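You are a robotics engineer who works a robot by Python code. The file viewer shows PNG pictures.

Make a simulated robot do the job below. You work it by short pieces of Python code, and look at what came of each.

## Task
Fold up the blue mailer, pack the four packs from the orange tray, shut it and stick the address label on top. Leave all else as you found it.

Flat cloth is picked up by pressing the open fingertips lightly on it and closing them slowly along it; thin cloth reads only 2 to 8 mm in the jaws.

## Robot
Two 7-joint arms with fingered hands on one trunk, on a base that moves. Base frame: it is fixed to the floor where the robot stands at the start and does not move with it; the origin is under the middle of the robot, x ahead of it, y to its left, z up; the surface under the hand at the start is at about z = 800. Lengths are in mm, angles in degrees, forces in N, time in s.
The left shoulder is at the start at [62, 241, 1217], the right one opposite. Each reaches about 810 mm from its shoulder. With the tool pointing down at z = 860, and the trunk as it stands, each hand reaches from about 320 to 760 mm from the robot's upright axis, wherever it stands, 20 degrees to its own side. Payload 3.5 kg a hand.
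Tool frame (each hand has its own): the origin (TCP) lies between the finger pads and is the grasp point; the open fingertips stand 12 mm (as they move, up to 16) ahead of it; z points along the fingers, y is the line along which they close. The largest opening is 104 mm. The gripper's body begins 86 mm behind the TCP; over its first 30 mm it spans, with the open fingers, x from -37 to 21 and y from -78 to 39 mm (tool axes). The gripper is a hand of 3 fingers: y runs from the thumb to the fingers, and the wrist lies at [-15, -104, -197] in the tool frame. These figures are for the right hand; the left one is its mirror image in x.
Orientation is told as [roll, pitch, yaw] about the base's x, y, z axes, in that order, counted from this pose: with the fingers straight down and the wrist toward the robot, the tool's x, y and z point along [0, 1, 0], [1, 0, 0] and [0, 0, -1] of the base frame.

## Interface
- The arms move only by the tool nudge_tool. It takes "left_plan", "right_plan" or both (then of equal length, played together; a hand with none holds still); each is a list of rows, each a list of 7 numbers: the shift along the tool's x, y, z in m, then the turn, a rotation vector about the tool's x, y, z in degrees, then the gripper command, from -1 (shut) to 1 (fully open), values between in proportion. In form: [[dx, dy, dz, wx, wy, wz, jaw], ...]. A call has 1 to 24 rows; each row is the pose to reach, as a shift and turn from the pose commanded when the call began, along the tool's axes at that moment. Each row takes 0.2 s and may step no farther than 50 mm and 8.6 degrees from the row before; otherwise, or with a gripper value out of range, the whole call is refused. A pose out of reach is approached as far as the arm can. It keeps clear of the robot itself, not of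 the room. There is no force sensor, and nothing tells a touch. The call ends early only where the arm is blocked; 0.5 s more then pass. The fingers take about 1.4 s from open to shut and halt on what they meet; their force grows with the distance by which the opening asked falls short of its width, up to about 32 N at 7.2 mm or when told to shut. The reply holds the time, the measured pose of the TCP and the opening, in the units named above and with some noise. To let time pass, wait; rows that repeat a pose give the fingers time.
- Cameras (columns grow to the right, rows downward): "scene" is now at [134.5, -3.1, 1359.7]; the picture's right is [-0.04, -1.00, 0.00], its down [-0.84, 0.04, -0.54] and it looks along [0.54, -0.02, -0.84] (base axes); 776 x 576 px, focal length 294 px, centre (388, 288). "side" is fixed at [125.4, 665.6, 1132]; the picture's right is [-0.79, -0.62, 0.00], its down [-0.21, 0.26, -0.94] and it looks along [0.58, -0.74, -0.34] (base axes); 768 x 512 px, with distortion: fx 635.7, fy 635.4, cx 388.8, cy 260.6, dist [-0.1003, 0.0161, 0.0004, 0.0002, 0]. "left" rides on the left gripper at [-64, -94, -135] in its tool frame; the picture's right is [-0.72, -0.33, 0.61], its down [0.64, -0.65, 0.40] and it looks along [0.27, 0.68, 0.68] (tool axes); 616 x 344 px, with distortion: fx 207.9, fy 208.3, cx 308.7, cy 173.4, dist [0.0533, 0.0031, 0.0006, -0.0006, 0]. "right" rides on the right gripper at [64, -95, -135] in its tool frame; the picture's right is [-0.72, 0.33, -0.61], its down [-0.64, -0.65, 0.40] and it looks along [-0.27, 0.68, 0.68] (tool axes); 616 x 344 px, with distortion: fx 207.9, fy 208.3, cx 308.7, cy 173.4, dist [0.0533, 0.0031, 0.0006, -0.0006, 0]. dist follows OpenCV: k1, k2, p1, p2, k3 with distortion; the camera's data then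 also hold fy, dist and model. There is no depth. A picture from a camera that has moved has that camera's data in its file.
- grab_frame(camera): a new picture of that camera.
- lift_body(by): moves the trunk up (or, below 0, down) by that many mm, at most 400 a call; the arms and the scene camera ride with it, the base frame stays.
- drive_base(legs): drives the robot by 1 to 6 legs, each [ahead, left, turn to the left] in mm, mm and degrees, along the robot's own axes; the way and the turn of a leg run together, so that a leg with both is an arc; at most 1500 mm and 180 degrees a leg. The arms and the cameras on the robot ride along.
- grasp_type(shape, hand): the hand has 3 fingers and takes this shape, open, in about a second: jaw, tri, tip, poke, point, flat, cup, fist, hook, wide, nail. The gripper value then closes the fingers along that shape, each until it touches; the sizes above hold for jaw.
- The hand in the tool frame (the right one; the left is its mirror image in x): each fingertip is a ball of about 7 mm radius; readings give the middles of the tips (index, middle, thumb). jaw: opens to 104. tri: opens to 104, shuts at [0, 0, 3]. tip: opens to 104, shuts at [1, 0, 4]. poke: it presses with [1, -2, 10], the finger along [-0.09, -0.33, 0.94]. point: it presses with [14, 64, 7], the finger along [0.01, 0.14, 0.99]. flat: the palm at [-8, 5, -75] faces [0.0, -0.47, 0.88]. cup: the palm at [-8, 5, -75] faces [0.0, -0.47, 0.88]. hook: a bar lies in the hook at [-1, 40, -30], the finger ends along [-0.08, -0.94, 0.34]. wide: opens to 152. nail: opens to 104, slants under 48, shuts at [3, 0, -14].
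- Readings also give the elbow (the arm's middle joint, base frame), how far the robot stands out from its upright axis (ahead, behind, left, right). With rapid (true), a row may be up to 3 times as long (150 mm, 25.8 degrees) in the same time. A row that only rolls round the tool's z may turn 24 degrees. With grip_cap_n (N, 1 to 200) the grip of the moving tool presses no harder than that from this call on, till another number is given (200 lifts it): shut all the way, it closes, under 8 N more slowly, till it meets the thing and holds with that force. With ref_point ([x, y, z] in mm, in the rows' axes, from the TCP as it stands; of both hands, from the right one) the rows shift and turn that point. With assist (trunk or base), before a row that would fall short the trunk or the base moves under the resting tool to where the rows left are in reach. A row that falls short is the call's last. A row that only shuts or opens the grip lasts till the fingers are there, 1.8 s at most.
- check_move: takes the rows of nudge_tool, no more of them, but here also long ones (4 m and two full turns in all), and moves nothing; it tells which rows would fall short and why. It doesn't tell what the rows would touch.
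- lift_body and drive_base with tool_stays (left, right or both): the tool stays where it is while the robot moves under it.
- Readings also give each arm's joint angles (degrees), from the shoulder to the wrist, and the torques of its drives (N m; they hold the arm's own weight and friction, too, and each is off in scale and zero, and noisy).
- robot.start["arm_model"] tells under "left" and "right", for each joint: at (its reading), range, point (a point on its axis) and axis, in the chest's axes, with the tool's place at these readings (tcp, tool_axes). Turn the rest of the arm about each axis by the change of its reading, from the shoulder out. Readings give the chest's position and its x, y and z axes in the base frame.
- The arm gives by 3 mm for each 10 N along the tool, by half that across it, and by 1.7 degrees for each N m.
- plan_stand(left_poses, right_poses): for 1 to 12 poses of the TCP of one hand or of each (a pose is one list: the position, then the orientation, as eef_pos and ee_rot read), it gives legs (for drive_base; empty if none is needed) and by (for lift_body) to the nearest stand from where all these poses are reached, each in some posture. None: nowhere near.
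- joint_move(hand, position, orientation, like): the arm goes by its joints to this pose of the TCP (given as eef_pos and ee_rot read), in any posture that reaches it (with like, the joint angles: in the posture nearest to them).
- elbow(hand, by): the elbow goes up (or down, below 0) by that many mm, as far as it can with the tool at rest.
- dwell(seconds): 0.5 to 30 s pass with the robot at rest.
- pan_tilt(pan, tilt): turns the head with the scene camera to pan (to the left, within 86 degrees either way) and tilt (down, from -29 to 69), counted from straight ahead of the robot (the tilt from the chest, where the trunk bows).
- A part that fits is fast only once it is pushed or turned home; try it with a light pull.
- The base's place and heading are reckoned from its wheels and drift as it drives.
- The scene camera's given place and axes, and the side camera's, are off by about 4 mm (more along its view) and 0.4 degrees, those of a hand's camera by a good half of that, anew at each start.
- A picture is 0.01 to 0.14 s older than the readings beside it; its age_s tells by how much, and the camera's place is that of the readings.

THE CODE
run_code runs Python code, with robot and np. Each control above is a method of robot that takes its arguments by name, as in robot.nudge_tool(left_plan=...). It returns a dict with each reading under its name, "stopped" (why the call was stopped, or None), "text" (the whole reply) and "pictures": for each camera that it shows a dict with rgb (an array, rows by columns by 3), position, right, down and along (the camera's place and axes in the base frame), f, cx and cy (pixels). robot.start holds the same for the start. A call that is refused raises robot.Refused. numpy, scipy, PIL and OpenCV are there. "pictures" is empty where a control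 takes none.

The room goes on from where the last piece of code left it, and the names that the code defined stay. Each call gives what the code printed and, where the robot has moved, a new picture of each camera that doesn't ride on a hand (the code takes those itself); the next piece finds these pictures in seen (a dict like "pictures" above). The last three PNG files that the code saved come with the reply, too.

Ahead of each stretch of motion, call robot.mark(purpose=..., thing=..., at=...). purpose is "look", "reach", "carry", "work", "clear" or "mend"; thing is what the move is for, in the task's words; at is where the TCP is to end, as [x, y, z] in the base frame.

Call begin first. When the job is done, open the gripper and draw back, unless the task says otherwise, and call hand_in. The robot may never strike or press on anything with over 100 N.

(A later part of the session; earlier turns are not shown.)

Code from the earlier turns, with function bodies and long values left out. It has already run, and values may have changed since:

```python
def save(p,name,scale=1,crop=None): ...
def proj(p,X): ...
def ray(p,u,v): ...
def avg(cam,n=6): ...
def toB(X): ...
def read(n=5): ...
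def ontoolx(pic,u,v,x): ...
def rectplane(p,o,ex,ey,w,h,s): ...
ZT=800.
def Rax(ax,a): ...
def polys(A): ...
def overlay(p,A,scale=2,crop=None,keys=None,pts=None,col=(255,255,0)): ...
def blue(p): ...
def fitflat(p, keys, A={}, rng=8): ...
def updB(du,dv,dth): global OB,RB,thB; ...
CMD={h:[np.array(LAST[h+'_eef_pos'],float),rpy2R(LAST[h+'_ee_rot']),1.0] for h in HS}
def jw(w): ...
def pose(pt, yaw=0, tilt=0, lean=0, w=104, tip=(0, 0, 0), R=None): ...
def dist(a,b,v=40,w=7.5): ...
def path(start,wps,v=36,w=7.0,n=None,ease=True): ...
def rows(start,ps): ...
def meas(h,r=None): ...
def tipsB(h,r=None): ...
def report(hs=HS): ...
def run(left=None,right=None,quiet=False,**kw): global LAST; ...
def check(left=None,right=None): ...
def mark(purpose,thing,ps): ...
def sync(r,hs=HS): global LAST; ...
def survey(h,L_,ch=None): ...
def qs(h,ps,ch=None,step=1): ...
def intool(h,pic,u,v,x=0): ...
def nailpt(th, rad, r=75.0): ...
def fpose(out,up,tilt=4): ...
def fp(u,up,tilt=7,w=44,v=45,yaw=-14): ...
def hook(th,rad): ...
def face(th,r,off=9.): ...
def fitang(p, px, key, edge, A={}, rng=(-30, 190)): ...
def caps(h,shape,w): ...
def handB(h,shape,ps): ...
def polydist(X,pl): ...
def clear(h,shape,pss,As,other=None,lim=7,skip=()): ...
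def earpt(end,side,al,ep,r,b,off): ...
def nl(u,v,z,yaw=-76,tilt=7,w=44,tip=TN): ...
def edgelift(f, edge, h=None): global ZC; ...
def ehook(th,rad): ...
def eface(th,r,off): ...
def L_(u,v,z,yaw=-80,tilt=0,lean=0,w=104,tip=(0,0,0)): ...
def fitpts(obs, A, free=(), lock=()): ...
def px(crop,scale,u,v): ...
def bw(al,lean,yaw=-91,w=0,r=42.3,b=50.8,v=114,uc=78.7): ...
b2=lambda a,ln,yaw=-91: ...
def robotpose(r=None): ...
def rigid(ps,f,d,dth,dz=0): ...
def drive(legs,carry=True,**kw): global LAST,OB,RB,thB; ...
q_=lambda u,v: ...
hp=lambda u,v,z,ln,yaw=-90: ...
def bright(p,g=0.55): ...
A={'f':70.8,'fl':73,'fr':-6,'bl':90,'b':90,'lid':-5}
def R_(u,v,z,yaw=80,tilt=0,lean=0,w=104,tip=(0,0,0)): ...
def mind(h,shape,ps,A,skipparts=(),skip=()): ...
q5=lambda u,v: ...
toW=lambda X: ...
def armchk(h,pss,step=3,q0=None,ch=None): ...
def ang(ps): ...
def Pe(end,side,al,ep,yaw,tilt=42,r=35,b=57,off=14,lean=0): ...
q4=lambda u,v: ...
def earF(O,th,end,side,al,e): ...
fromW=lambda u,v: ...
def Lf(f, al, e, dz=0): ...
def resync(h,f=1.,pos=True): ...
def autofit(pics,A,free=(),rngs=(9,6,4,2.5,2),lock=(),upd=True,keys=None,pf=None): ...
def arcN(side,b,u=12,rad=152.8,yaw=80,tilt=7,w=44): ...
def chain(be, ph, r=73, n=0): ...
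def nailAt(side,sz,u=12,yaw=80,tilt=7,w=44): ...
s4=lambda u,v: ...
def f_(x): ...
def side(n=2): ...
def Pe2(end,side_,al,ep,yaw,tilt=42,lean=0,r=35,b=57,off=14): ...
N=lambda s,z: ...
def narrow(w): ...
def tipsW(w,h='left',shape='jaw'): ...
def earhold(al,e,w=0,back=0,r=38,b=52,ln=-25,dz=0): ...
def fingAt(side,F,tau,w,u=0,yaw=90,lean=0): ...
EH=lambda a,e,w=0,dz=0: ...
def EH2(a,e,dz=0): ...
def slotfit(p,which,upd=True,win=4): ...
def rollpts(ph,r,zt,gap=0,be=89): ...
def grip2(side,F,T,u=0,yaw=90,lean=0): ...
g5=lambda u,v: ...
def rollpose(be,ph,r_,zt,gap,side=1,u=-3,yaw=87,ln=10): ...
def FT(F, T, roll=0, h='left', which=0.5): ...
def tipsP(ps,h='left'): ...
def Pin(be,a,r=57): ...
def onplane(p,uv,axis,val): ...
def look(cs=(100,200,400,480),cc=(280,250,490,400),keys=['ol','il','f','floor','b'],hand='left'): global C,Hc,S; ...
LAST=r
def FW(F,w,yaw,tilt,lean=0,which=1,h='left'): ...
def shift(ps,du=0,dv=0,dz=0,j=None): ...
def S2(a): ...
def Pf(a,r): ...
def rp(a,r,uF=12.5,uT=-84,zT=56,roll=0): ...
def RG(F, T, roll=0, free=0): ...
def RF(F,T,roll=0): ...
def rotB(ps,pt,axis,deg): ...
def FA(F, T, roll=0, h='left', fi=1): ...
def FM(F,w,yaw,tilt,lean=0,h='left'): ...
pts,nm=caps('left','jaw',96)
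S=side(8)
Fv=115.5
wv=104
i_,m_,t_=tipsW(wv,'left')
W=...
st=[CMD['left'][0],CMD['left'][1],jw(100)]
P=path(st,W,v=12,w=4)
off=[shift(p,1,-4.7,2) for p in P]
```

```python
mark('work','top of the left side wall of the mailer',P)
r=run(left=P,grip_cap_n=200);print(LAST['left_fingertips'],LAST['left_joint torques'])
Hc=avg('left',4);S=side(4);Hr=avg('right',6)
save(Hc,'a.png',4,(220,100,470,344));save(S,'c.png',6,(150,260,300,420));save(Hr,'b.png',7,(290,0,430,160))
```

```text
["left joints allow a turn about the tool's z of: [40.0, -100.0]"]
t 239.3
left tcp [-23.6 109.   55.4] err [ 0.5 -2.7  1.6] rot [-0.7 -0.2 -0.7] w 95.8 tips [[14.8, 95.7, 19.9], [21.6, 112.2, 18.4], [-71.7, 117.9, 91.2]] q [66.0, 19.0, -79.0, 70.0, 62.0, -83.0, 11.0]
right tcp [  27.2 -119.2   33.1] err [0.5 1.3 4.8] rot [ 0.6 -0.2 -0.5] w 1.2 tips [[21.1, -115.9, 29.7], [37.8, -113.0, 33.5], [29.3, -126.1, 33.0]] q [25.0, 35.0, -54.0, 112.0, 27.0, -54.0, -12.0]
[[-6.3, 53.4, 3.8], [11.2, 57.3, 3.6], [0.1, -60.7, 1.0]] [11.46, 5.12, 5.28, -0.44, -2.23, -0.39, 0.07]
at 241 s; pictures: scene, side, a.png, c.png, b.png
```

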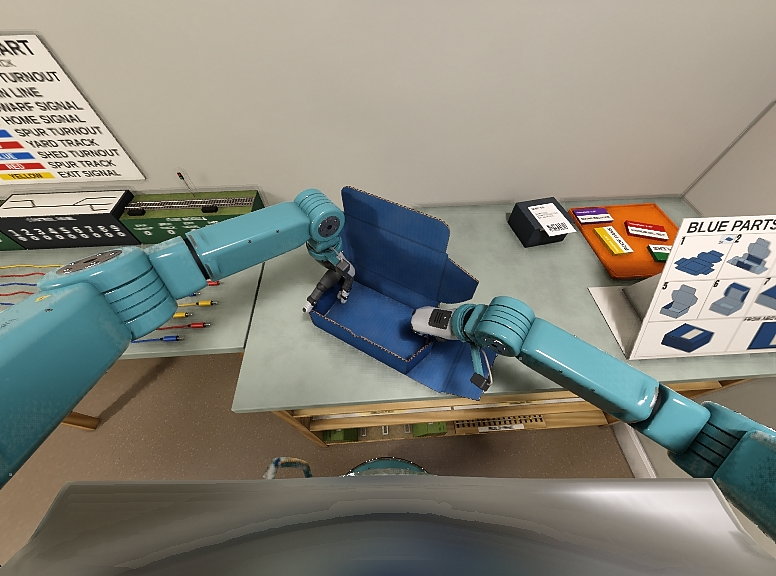

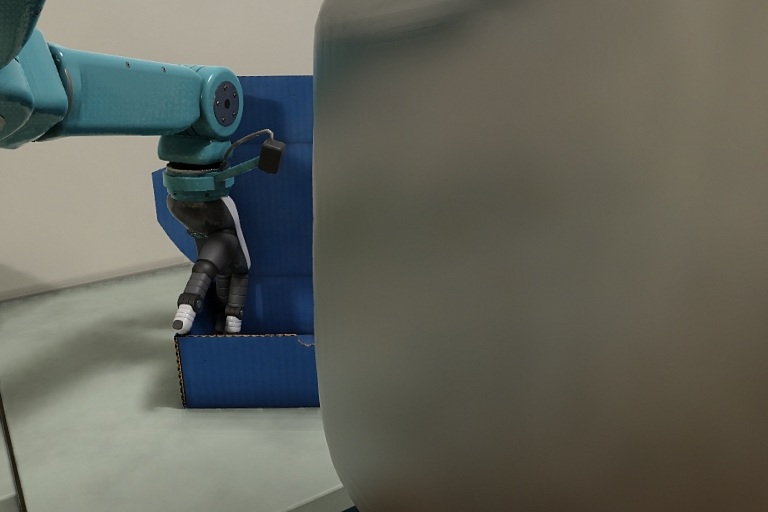

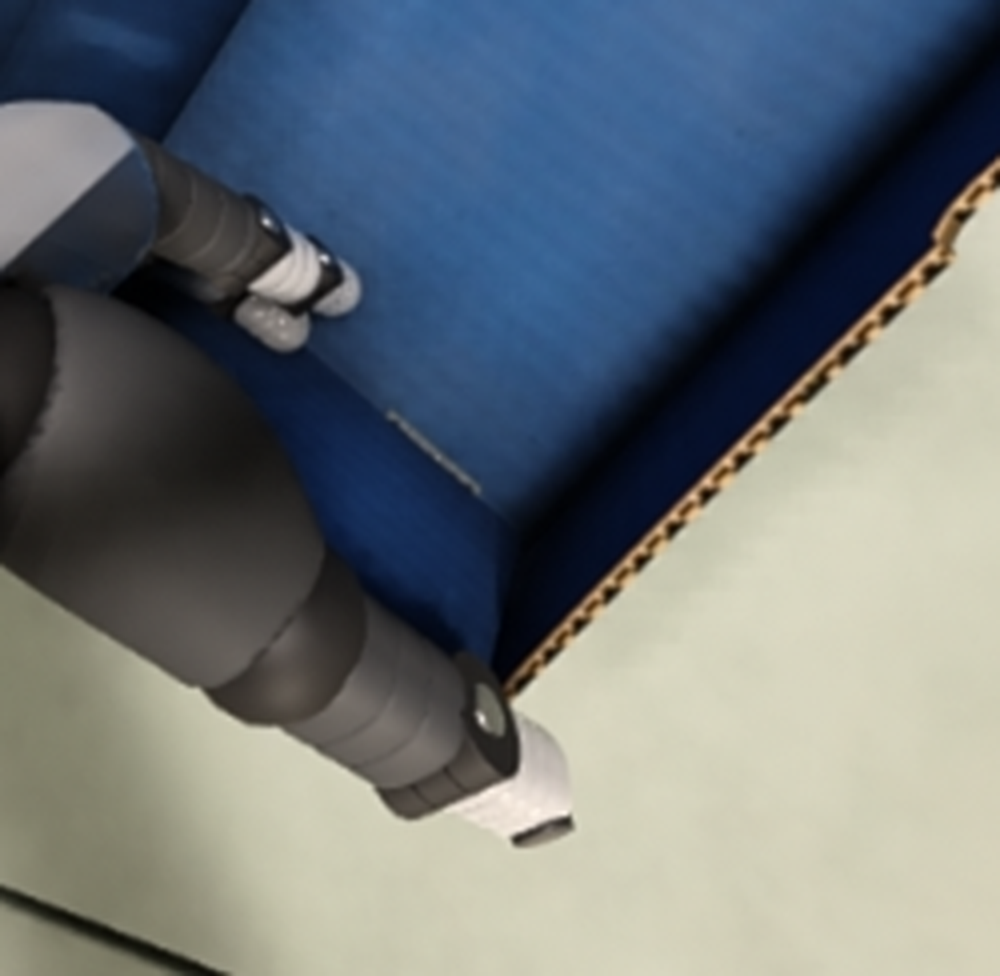

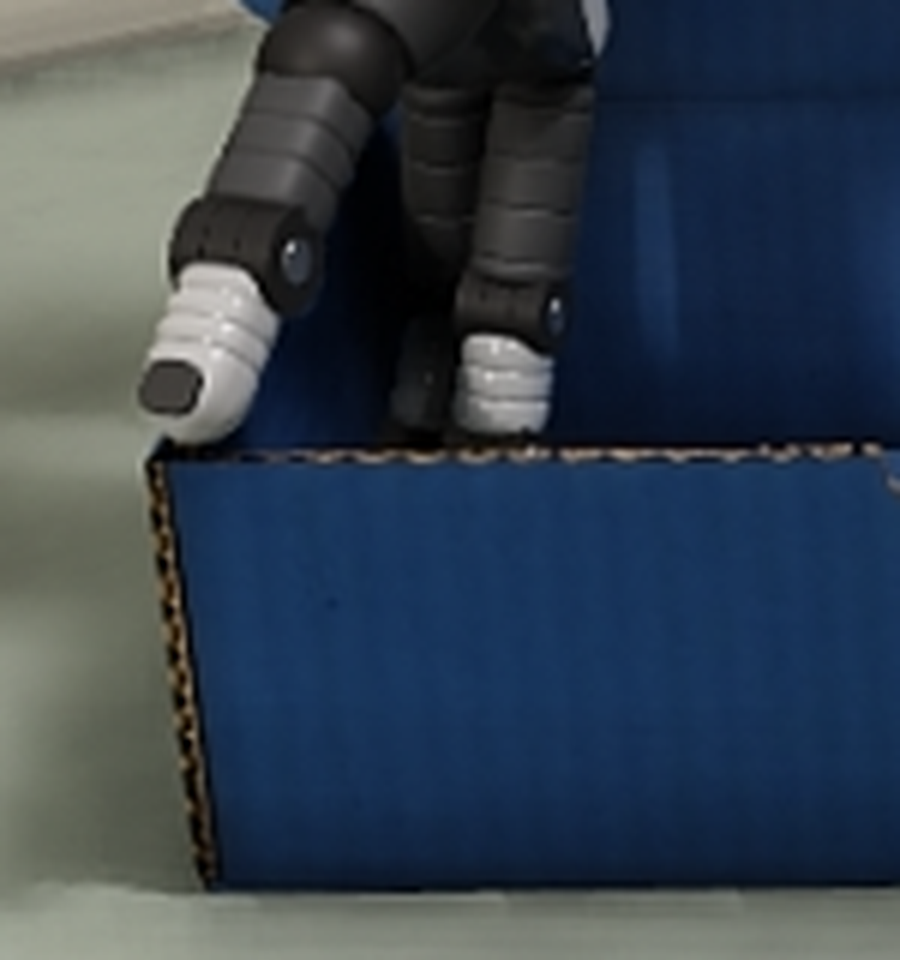

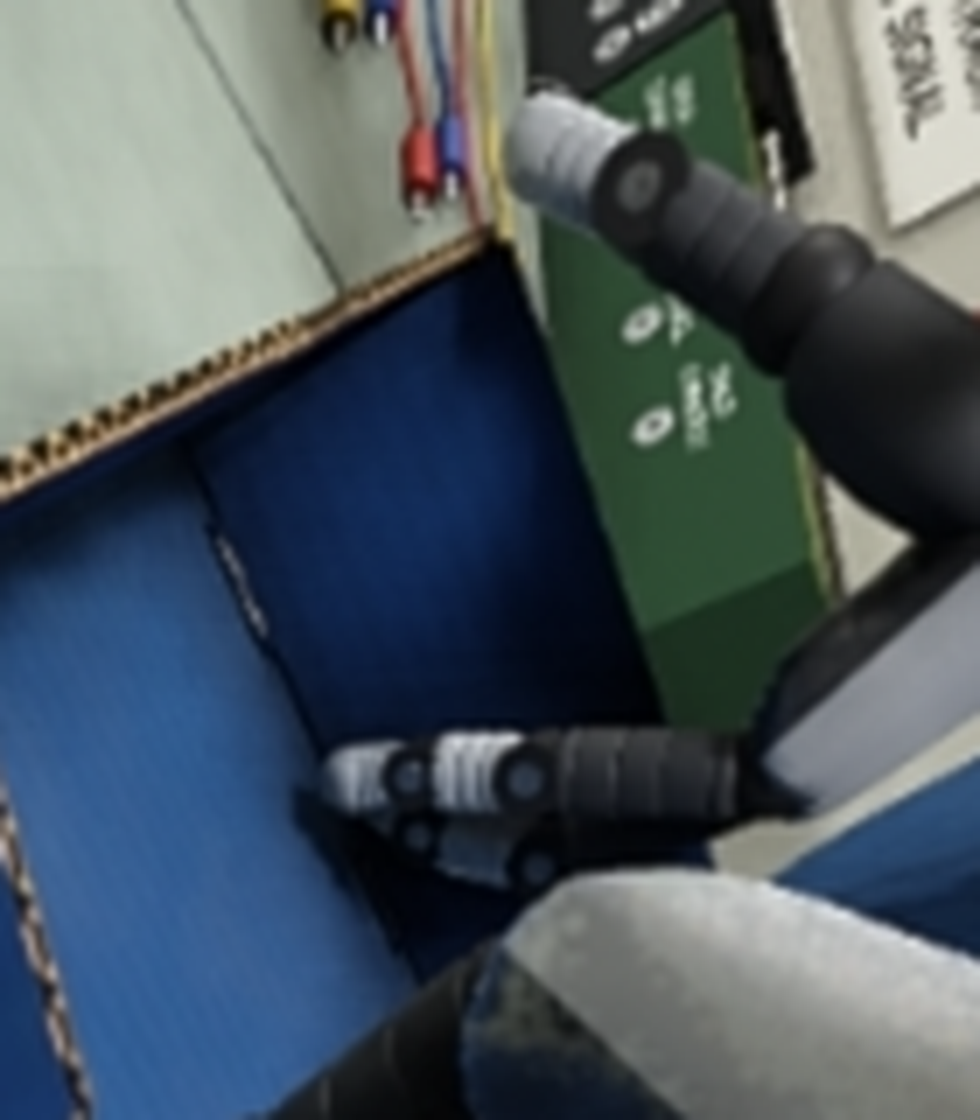

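```python
cr=(150,260,300,420)
print(onplane(S,px(cr,6,222,905),2,1.8),onplane(S,px(cr,6,205,888),2,1.8))
def triB(obs):
    Aa=np.zeros((3,3));b=np.zeros(3)
    for p,uv in obs:
        o,d=ray(p,*uv);M=np.eye(3)-np.outer(d,d);Aa+=M;b+=M@o
    X=np.linalg.solve(Aa,b);return (toB(X)-[0,0,ZT]).round(1),[np.round(proj(p,X)[0]-uv,1).tolist() for p,uv in obs]
crr=(290,0,430,160)
print('corner',triB([(S,px(cr,6,165,460)),(Hr,px(crr,7,487,232))]))
print('thumb',triB([(S,px(cr,6,198,392)),(Hr,px(crr,7,555,140))]))
r=robot.dwell(seconds=0.5) if False else None
S=side(8);Hr=avg('right',8);Hc=avg('left',8)
save(S,'a.png',20,(168,312,208,352));save(Hr,'b.png',14,(305,55,365,145));save(Hc,'c.png',12,(290,180,370,250))
```

```text
[-76.5 119.8   1.8] [-71.6 123.6   1.8]
corner (array([-66.4, 122.5,  74.1]), [[-0.2, -1.3], [-0.9, 0.1]])
thumb (array([-73.6, 114.1,  89.9]), [[-0.4, -2.7], [-2.0, 0.3]])
at 245 s; pictures: a.png, b.png, c.png
```

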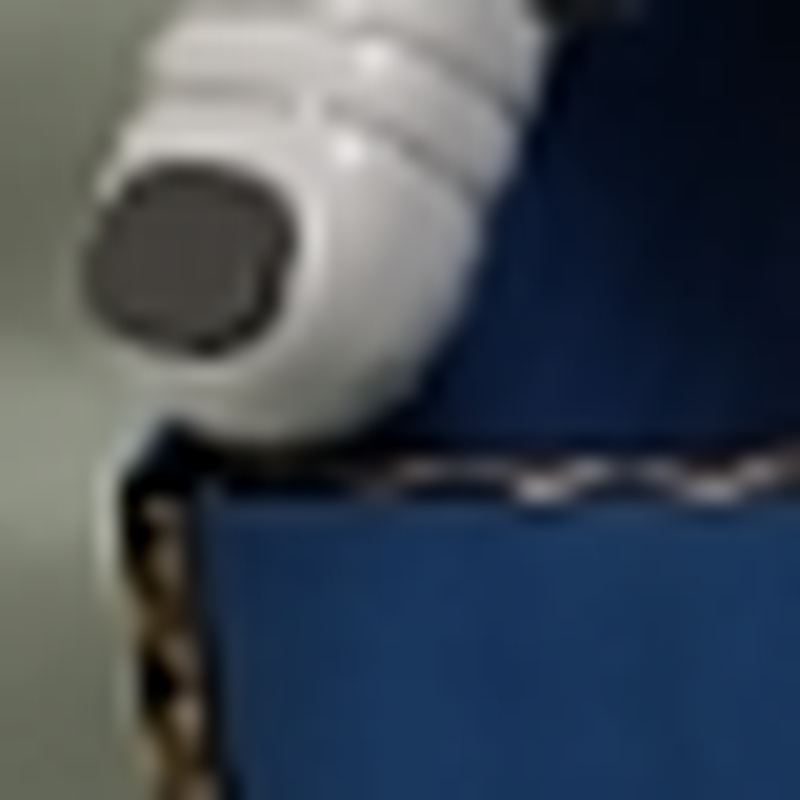

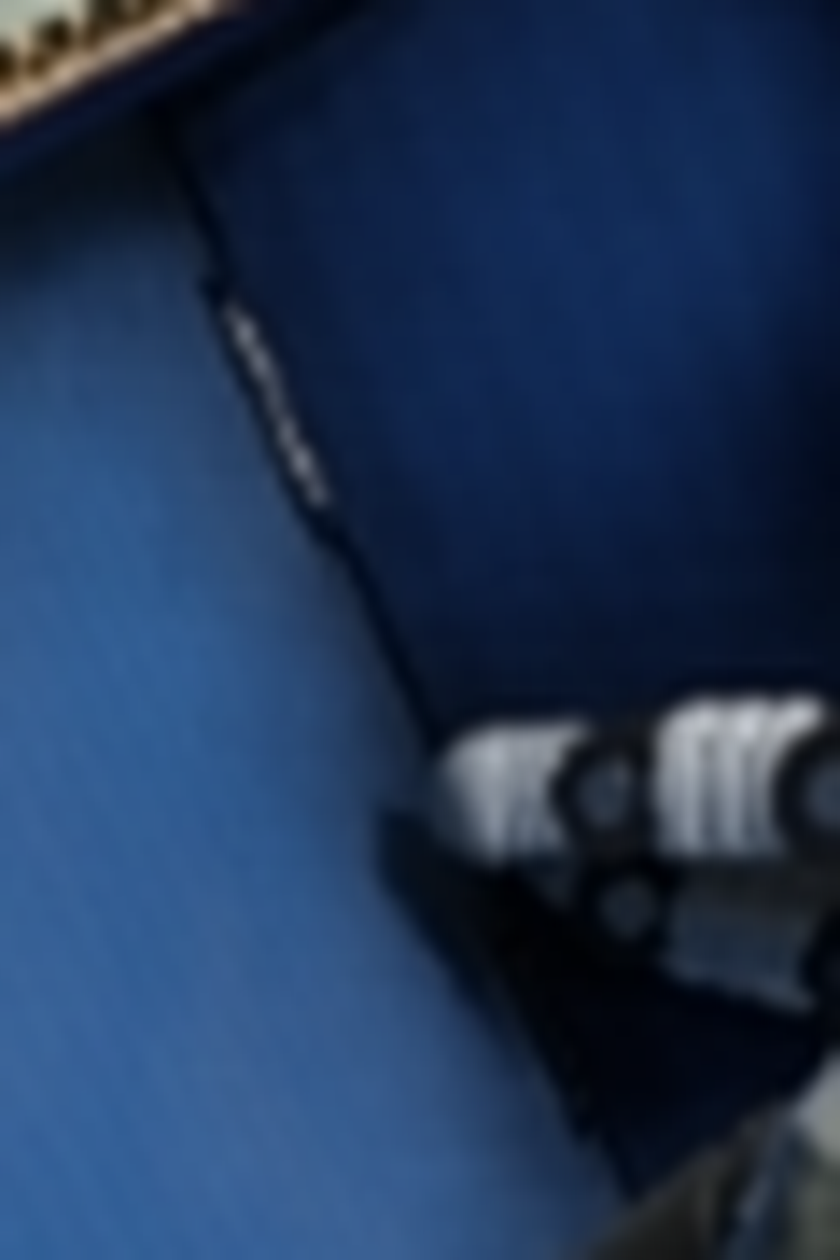

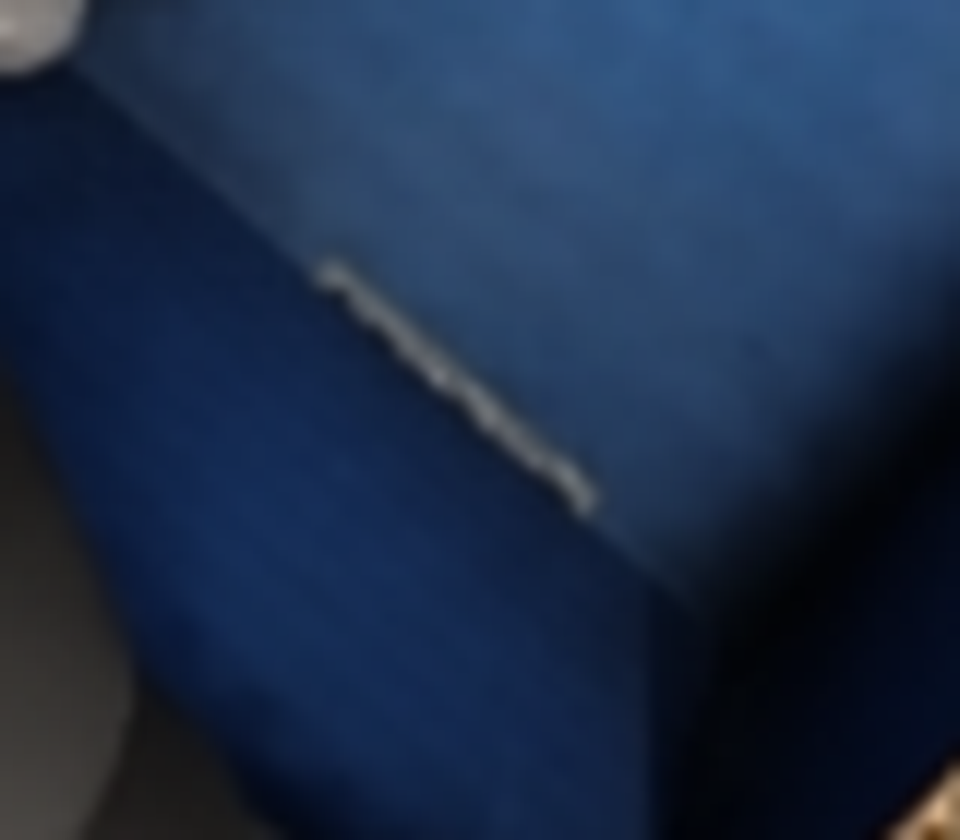

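```python
updB(2.5,1.8,-1.2)
report()
Hr=avg('right',10)
cr2=(300,20,400,130)
print('ridge',[onplane(Hr,px(crr,7,*uv),1,113.5) for uv in [(512,262),(580,480),(655,700)]])
print('bottom',[onplane(Hr,px((305,55,365,145),14,*uv),1,113.5) for uv in [(180,130),(345,540),(435,740)]])
print('front top',[onplane(Hr,px(crr,7,*uv),0,-76) for uv in [(487,232),(350,295),(20,470)]])
save(overlay(Hr,A,9,cr2,keys=['f','floor'],pts=[[u,113.5,ZT+z] for u in (-72,-40,0,40) for z in (3,77.7)]),'a.png')
```

```text
B [554.5 243.4   0. ] -49.6
left tcp [-28.3 106.6  55.4] err [ 0.6 -2.7  1.6] rot [-0.6 -0.2 -0.7] w 95.8 tips [[10.3, 94.1, 19.9], [16.8, 110.8, 18.4], [-76.7, 114.6, 91.2]] q [66.0, 19.0, -79.0, 70.0, 62.0, -83.0, 11.0]
right tcp [  27.2 -120.4   33.1] err [0.5 1.3 4.8] rot [ 0.6 -0.1 -0.5] w 1.2 tips [[21.1, -117.3, 29.7], [37.7, -114.0, 33.5], [29.4, -127.3, 33.0]] q [25.0, 35.0, -54.0, 112.0, 27.0, -54.0, -12.0]
ridge [array([-64.1, 113.5,  78.9]), array([-23.4, 113.5,  78.5]), array([ 24.1, 113.5,  79. ])]
bottom [array([-64.6, 113.5,   6.9]), array([-18.5, 113.5,   5.5]), array([  6.8, 113.5,   5.7])]
front top [array([-76. , 488.3,   6.2]), array([-76. , 190.2,  28.4]), array([-76. ,  25.5,  11.4])]
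at 248 s; pictures: a.png
```

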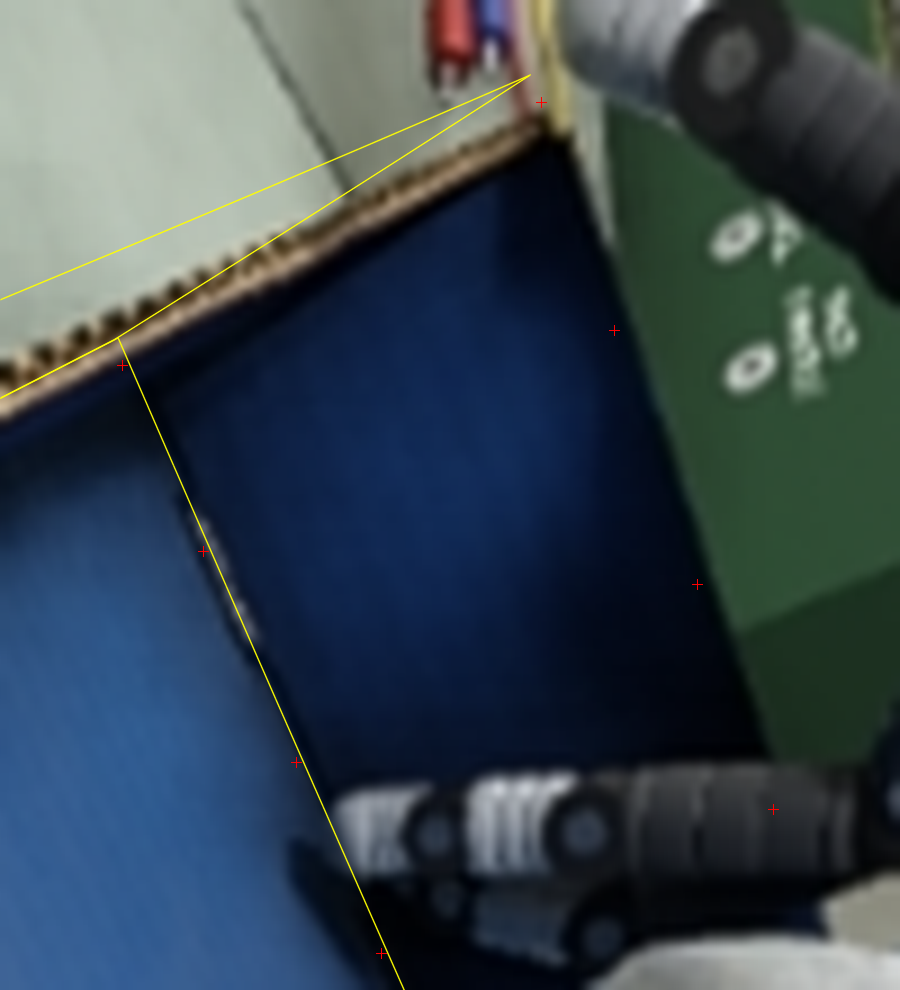

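```python
updB(4.5,3,-1.1)
report()
m=tipsP(CMD['left'])[1];print(tipsP(CMD['left']))
p=rotB(CMD['left'],m,[0,1,0],6.5);p=rotB(p,m,[0,0,1],-3.0);print(ang(p),tipsP(p))
P=path(CMD['left'],[p],n=3)
P+=[[p[0],p[1],jw(82)]]*2
print(tipsP(P[-1]));clear('left','jaw',P,A,lim=2,skip=('bl','il','ol'))
mark('work','top of the left side wall of the mailer',P)
r=run(left=P,grip_cap_n=10);print(LAST['left_fingertips'],LAST['left_joint torques'])
Hc=avg('left',2);S=side(2);Hr=avg('right',3)
save(Hc,'a.png',4,(220,100,470,344));save(S,'c.png',6,(150,260,300,420));save(Hr,'b.png',7,(290,0,430,160))
```

```text
B [559.7 241.9   0. ] -50.7
left tcp [-34.8 102.9  55.4] err [ 0.6 -2.7  1.6] rot [-0.6 -0.2 -0.7] w 95.8 tips [[4.1, 91.2, 19.9], [10.3, 108.0, 18.4], [-83.3, 110.0, 91.2]] q [66.0, 19.0, -79.0, 70.0, 62.0, -83.0, 11.0]
right tcp [  25.1 -123.    33.1] err [0.4 1.3 4.8] rot [ 0.6 -0.1 -0.5] w 1.2 tips [[18.9, -120.0, 29.7], [35.5, -116.3, 33.5], [27.4, -129.8, 33.0]] q [25.0, 35.0, -54.0, 112.0, 27.0, -54.0, -12.0]
[[  7.6  94.5  15.9]
 [ 10.5 111.8  16. ]
 [-83.1 111.5  88. ]]
[-10.7 -43.8   2.6] [[  6.7  94.7  16.2]
 [ 10.5 111.8  16. ]
 [-74.3 116.   98.1]]
[[ -0.8  96.1  23.3]
 [  3.1 113.2  23.7]
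 [-67.1 114.7  90.6]]
1 tuck:wrist -2
2 tuck:wrist -9
3 fl:middletip 0, tuck:wrist -9
4 fl:middletip 0, tuck:wrist -9
["left joints allow a turn about the tool's z of: [30.0, -90.0]"]
t 250.5
left tcp [-30.4 106.5  61.3] err [ 0.6 -1.3  2.6] rot [-0.4 -0.1 -0.6] w 90.9 tips [[-0.1, 94.4, 22.3], [8.6, 108.3, 21.4], [-65.9, 114.3, 90.1]] q [69.0, 12.0, -80.0, 58.0, 65.0, -87.0, 3.0]
right tcp [  24.3 -121.8   33.7] err [-0.3  2.4  5.4] rot [ 0.5 -0.1 -0.5] w 1.3 tips [[19.2, -118.8, 28.4], [34.2, -116.0, 34.3], [26.7, -128.7, 33.6]] q [26.0, 35.0, -54.0, 112.0, 27.0, -54.0, -13.0]
[[-6.0, 50.2, 5.8], [9.5, 55.0, 3.1], [0.4, -46.1, 4.2]] [12.41, 1.13, 5.04, 0.28, -1.17, -0.57, 0.0]
at 251 s; pictures: scene, side, a.png, c.png, b.png
```

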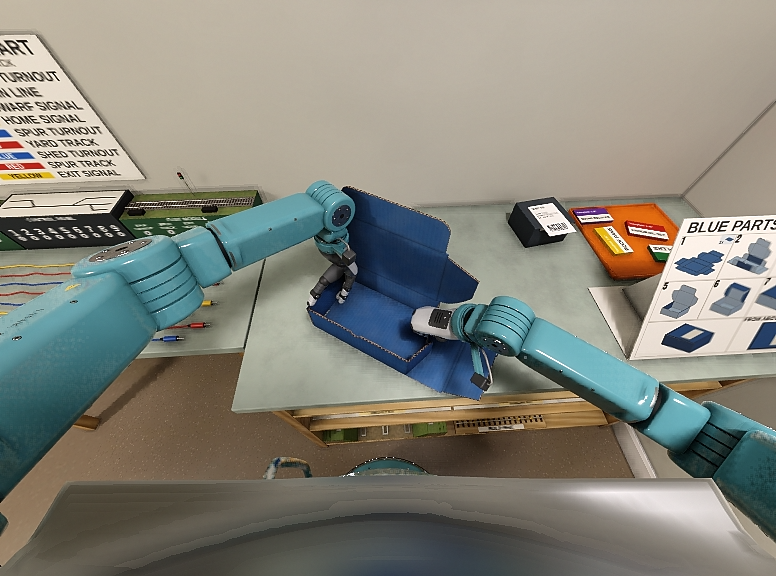

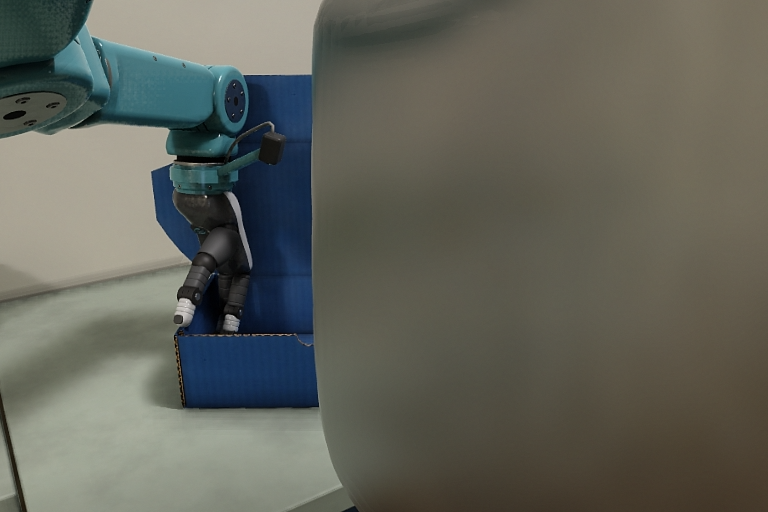

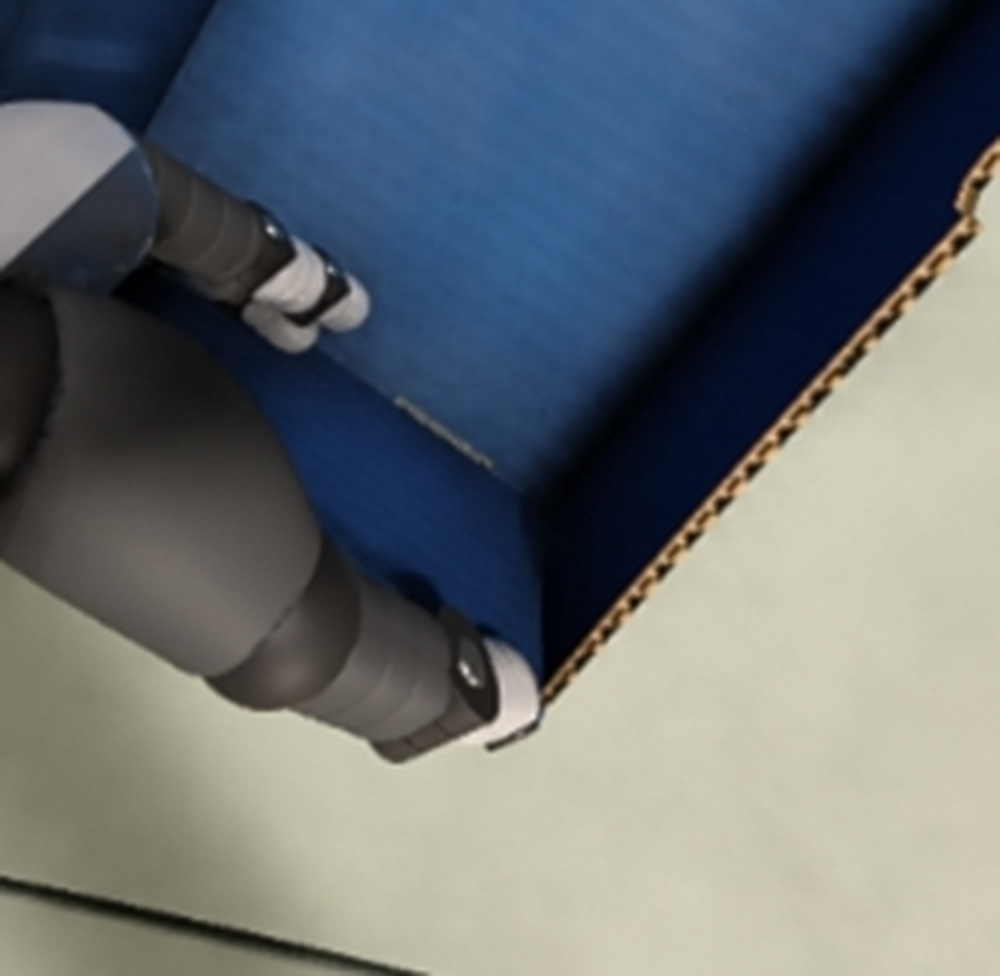

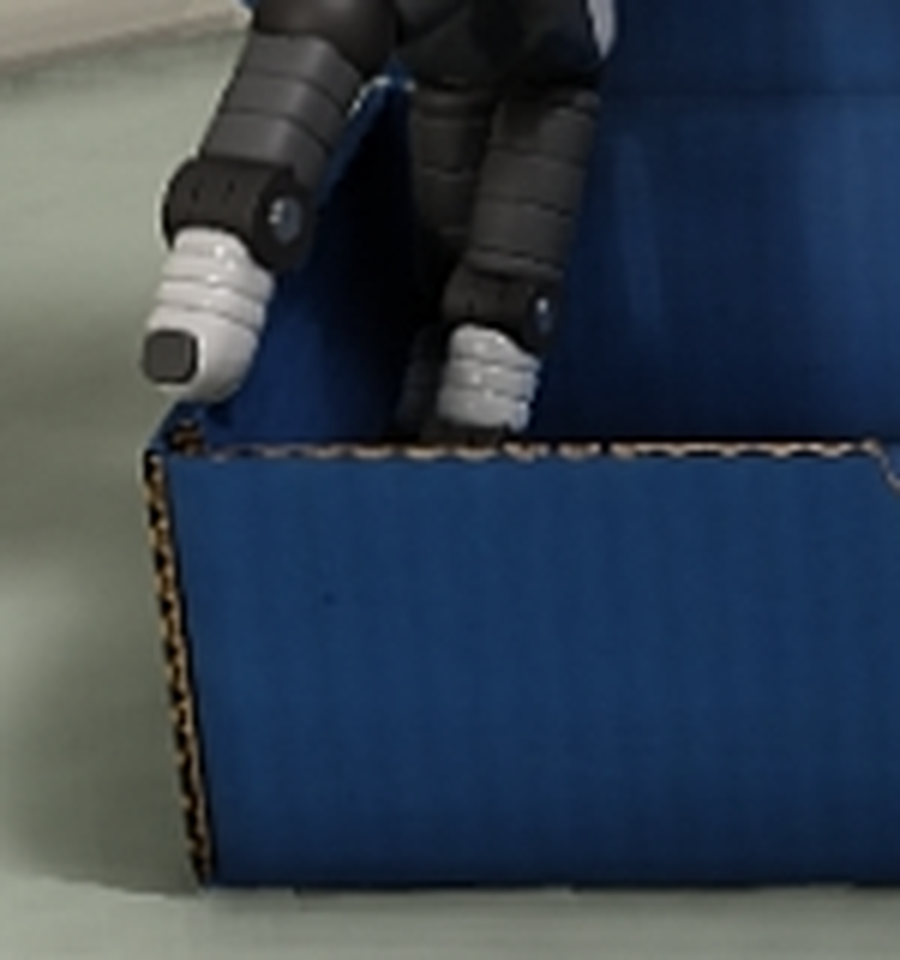

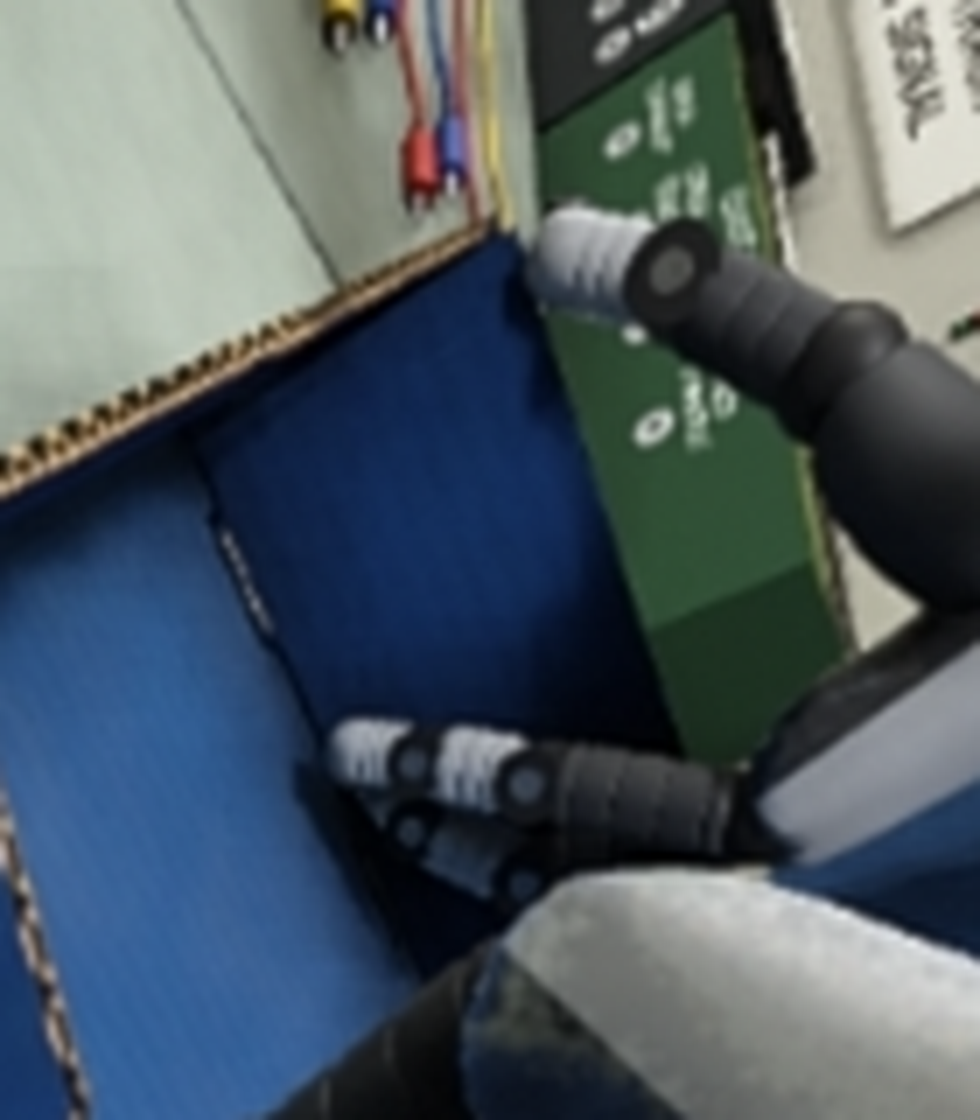

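```python
p=shift(CMD['left'],0,1.5,-14);m=tipsP(p)[1]
P=path(CMD['left'],[p],v=4)
mark('work','top of the left side wall of the mailer',P)
r=run(left=P,grip_cap_n=32);print(LAST['left_fingertips'],LAST['left_joint torques'])
Hc=avg('left',2);S=side(2);Hr=avg('right',3)
save(Hc,'a.png',4,(220,100,470,344));save(S,'c.png',6,(150,260,300,420));save(Hr,'b.png',7,(290,0,430,160))
```

```text
["left joints allow a turn about the tool's z of: [30.0, -80.0]"]
t 251.9
left tcp [-26.8 106.7  52.5] err [ 4.3 -2.6  7.8] rot [-0.3  0.1 -0.6] w 88.8 tips [[3.4, 94.6, 13.4], [8.3, 109.0, 15.2], [-66.5, 116.4, 86.9]] q [68.0, 11.0, -80.0, 55.0, 64.0, -86.0, 1.0]
right tcp [  24.2 -122.    33.7] err [-0.5  2.3  5.4] rot [ 0.5 -0.1 -0.3] w 1.3 tips [[19.0, -119.0, 28.4], [34.6, -115.8, 34.4], [26.6, -128.9, 33.6]] q [26.0, 35.0, -54.0, 112.0, 27.0, -54.0, -13.0]
[[-6.0, 50.2, 5.8], [9.2, 50.3, 3.7], [1.4, -53.3, 3.6]] [7.02, 4.61, 1.11, -2.3, -2.02, 0.28, -0.03]
at 252 s; pictures: scene, side, a.png, c.png, b.png
```

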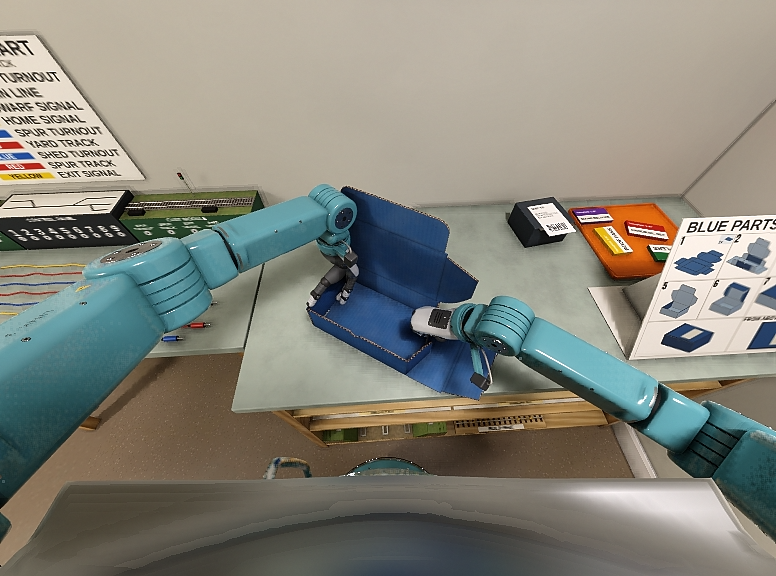

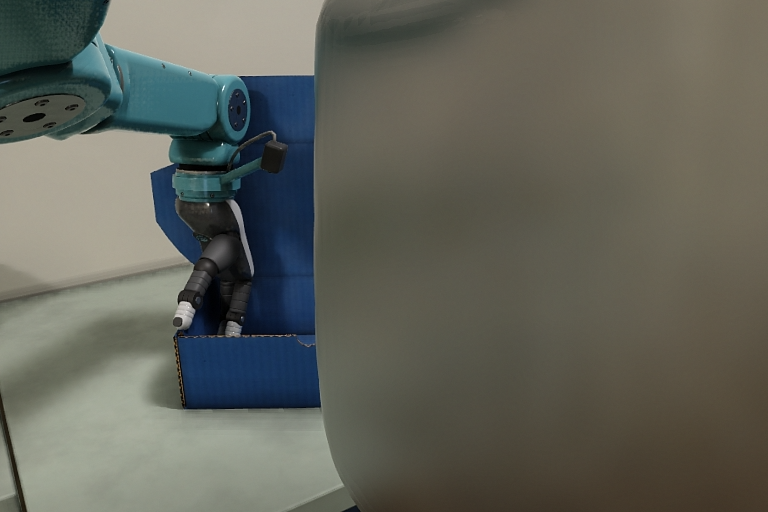

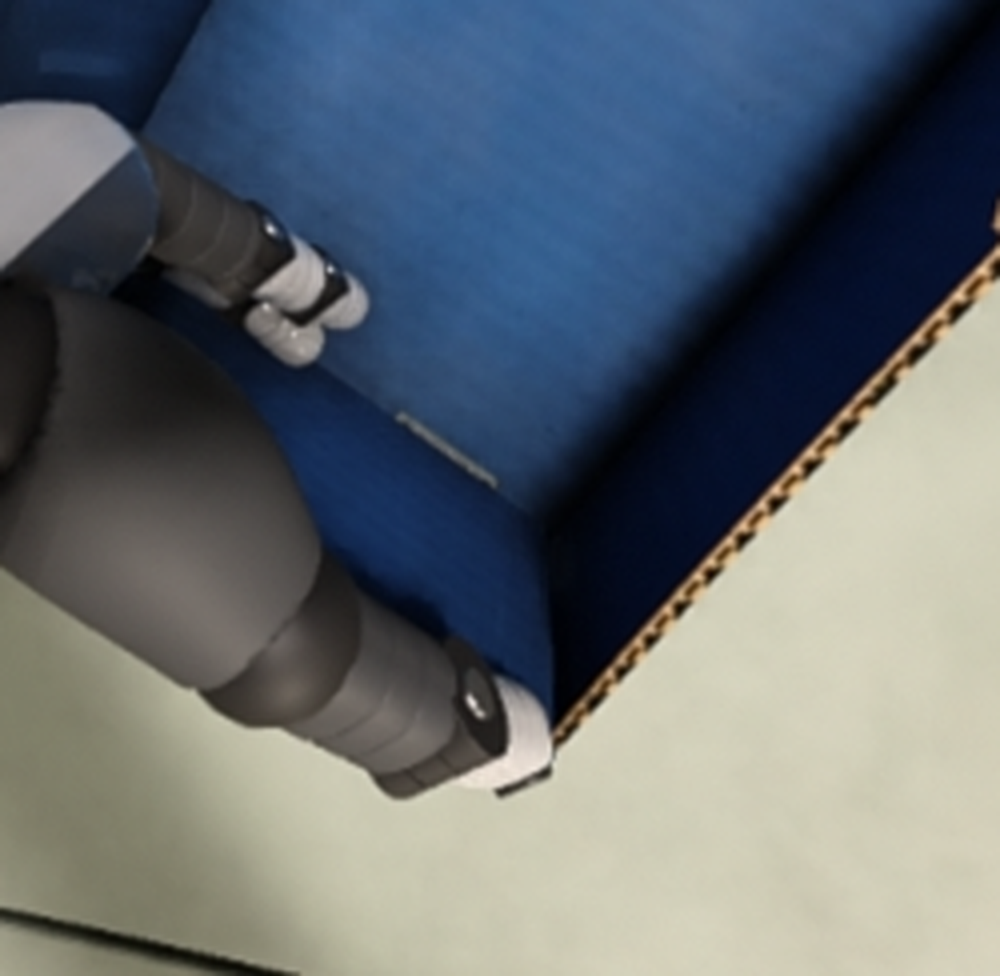

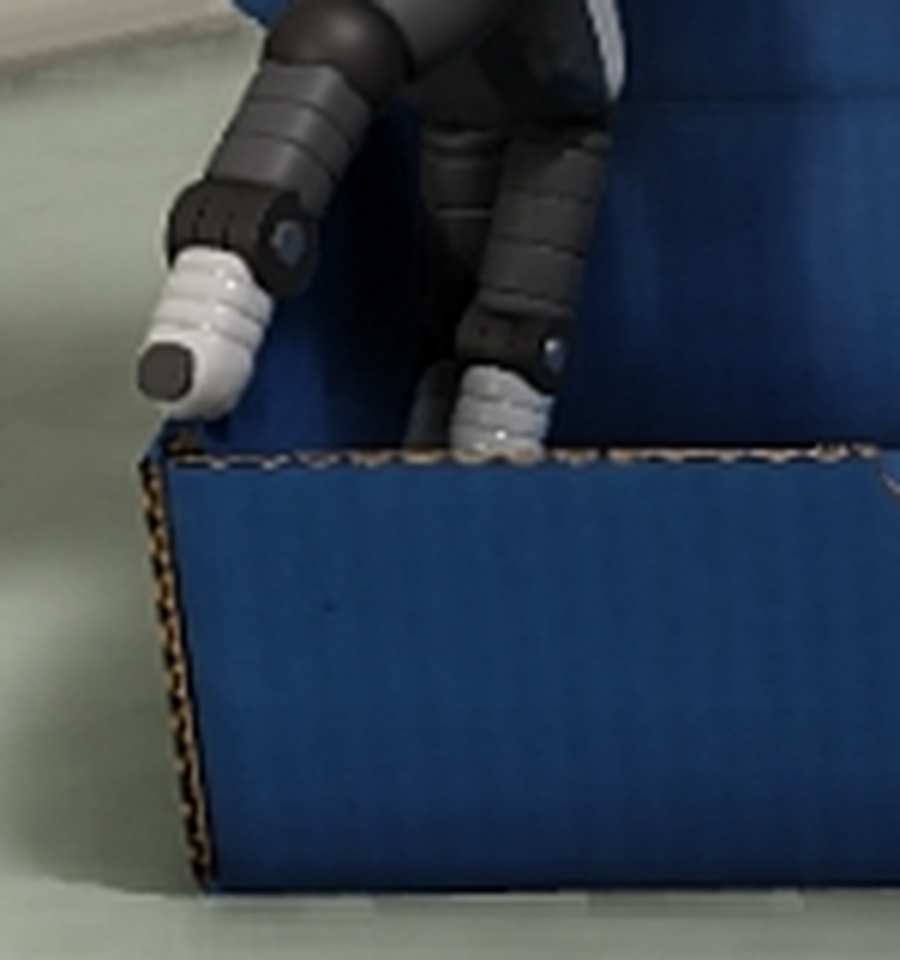

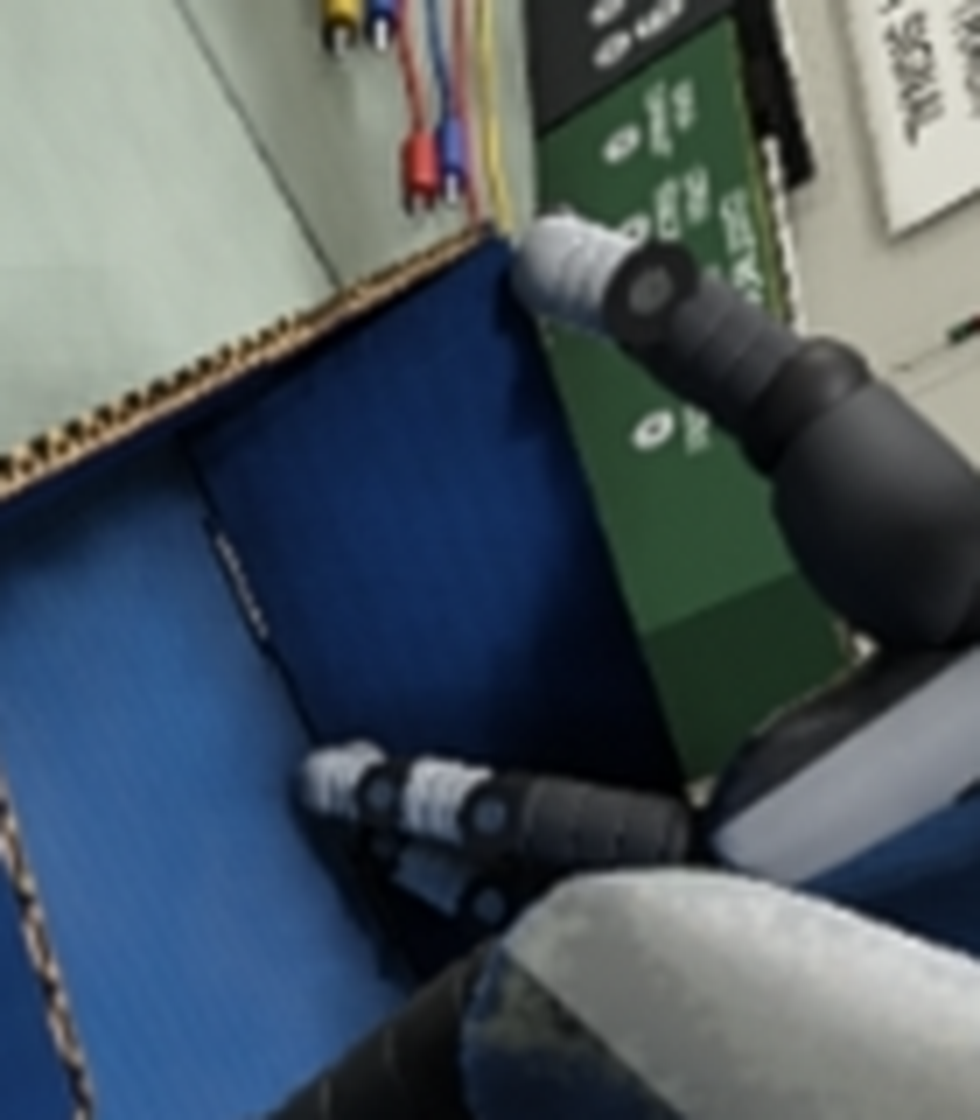

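```python
m=tipsP(CMD['left'])[1]
p=shift(rotB(CMD['left'],m,[0,1,0],-3),2.5,0,-6)
P=path(CMD['left'],[p],n=4)
mark('work','top of the left side wall of the mailer',P)
r=run(left=P,grip_cap_n=200);print(LAST['left_fingertips'],LAST['left_joint torques'])
Hc=avg('left',2);S=side(2);Hr=avg('right',3)
save(Hc,'a.png',4,(220,100,470,344));save(S,'c.png',12,(160,290,240,360));save(Hr,'b.png',7,(290,0,430,160))
```

```text
["left joints allow a turn about the tool's z of: [30.0, -90.0]"]
t 253.0
left tcp [-26.6 104.7  47.6] err [ 3.8 -4.5 10.7] rot [-0.2  0.8 -0.6] w 88.7 tips [[4.2, 92.8, 10.6], [8.3, 107.0, 12.6], [-67.6, 117.2, 85.4]] q [67.0, 12.0, -80.0, 58.0, 63.0, -84.0, 3.0]
right tcp [  24.4 -122.1   33.8] err [-0.3  2.2  5.5] rot [ 0.4 -0.3 -0.3] w 1.5 tips [[19.2, -119.1, 28.5], [34.7, -116.0, 34.6], [26.7, -129.0, 33.7]] q [26.0, 35.0, -54.0, 112.0, 27.0, -54.0, -13.0]
[[-6.2, 48.9, 5.8], [8.7, 48.5, 4.2], [4.4, -57.0, 0.3]] [4.18, 5.55, 0.47, -2.47, -2.28, 1.48, 0.15]
at 253 s; pictures: scene, side, a.png, c.png, b.png
```

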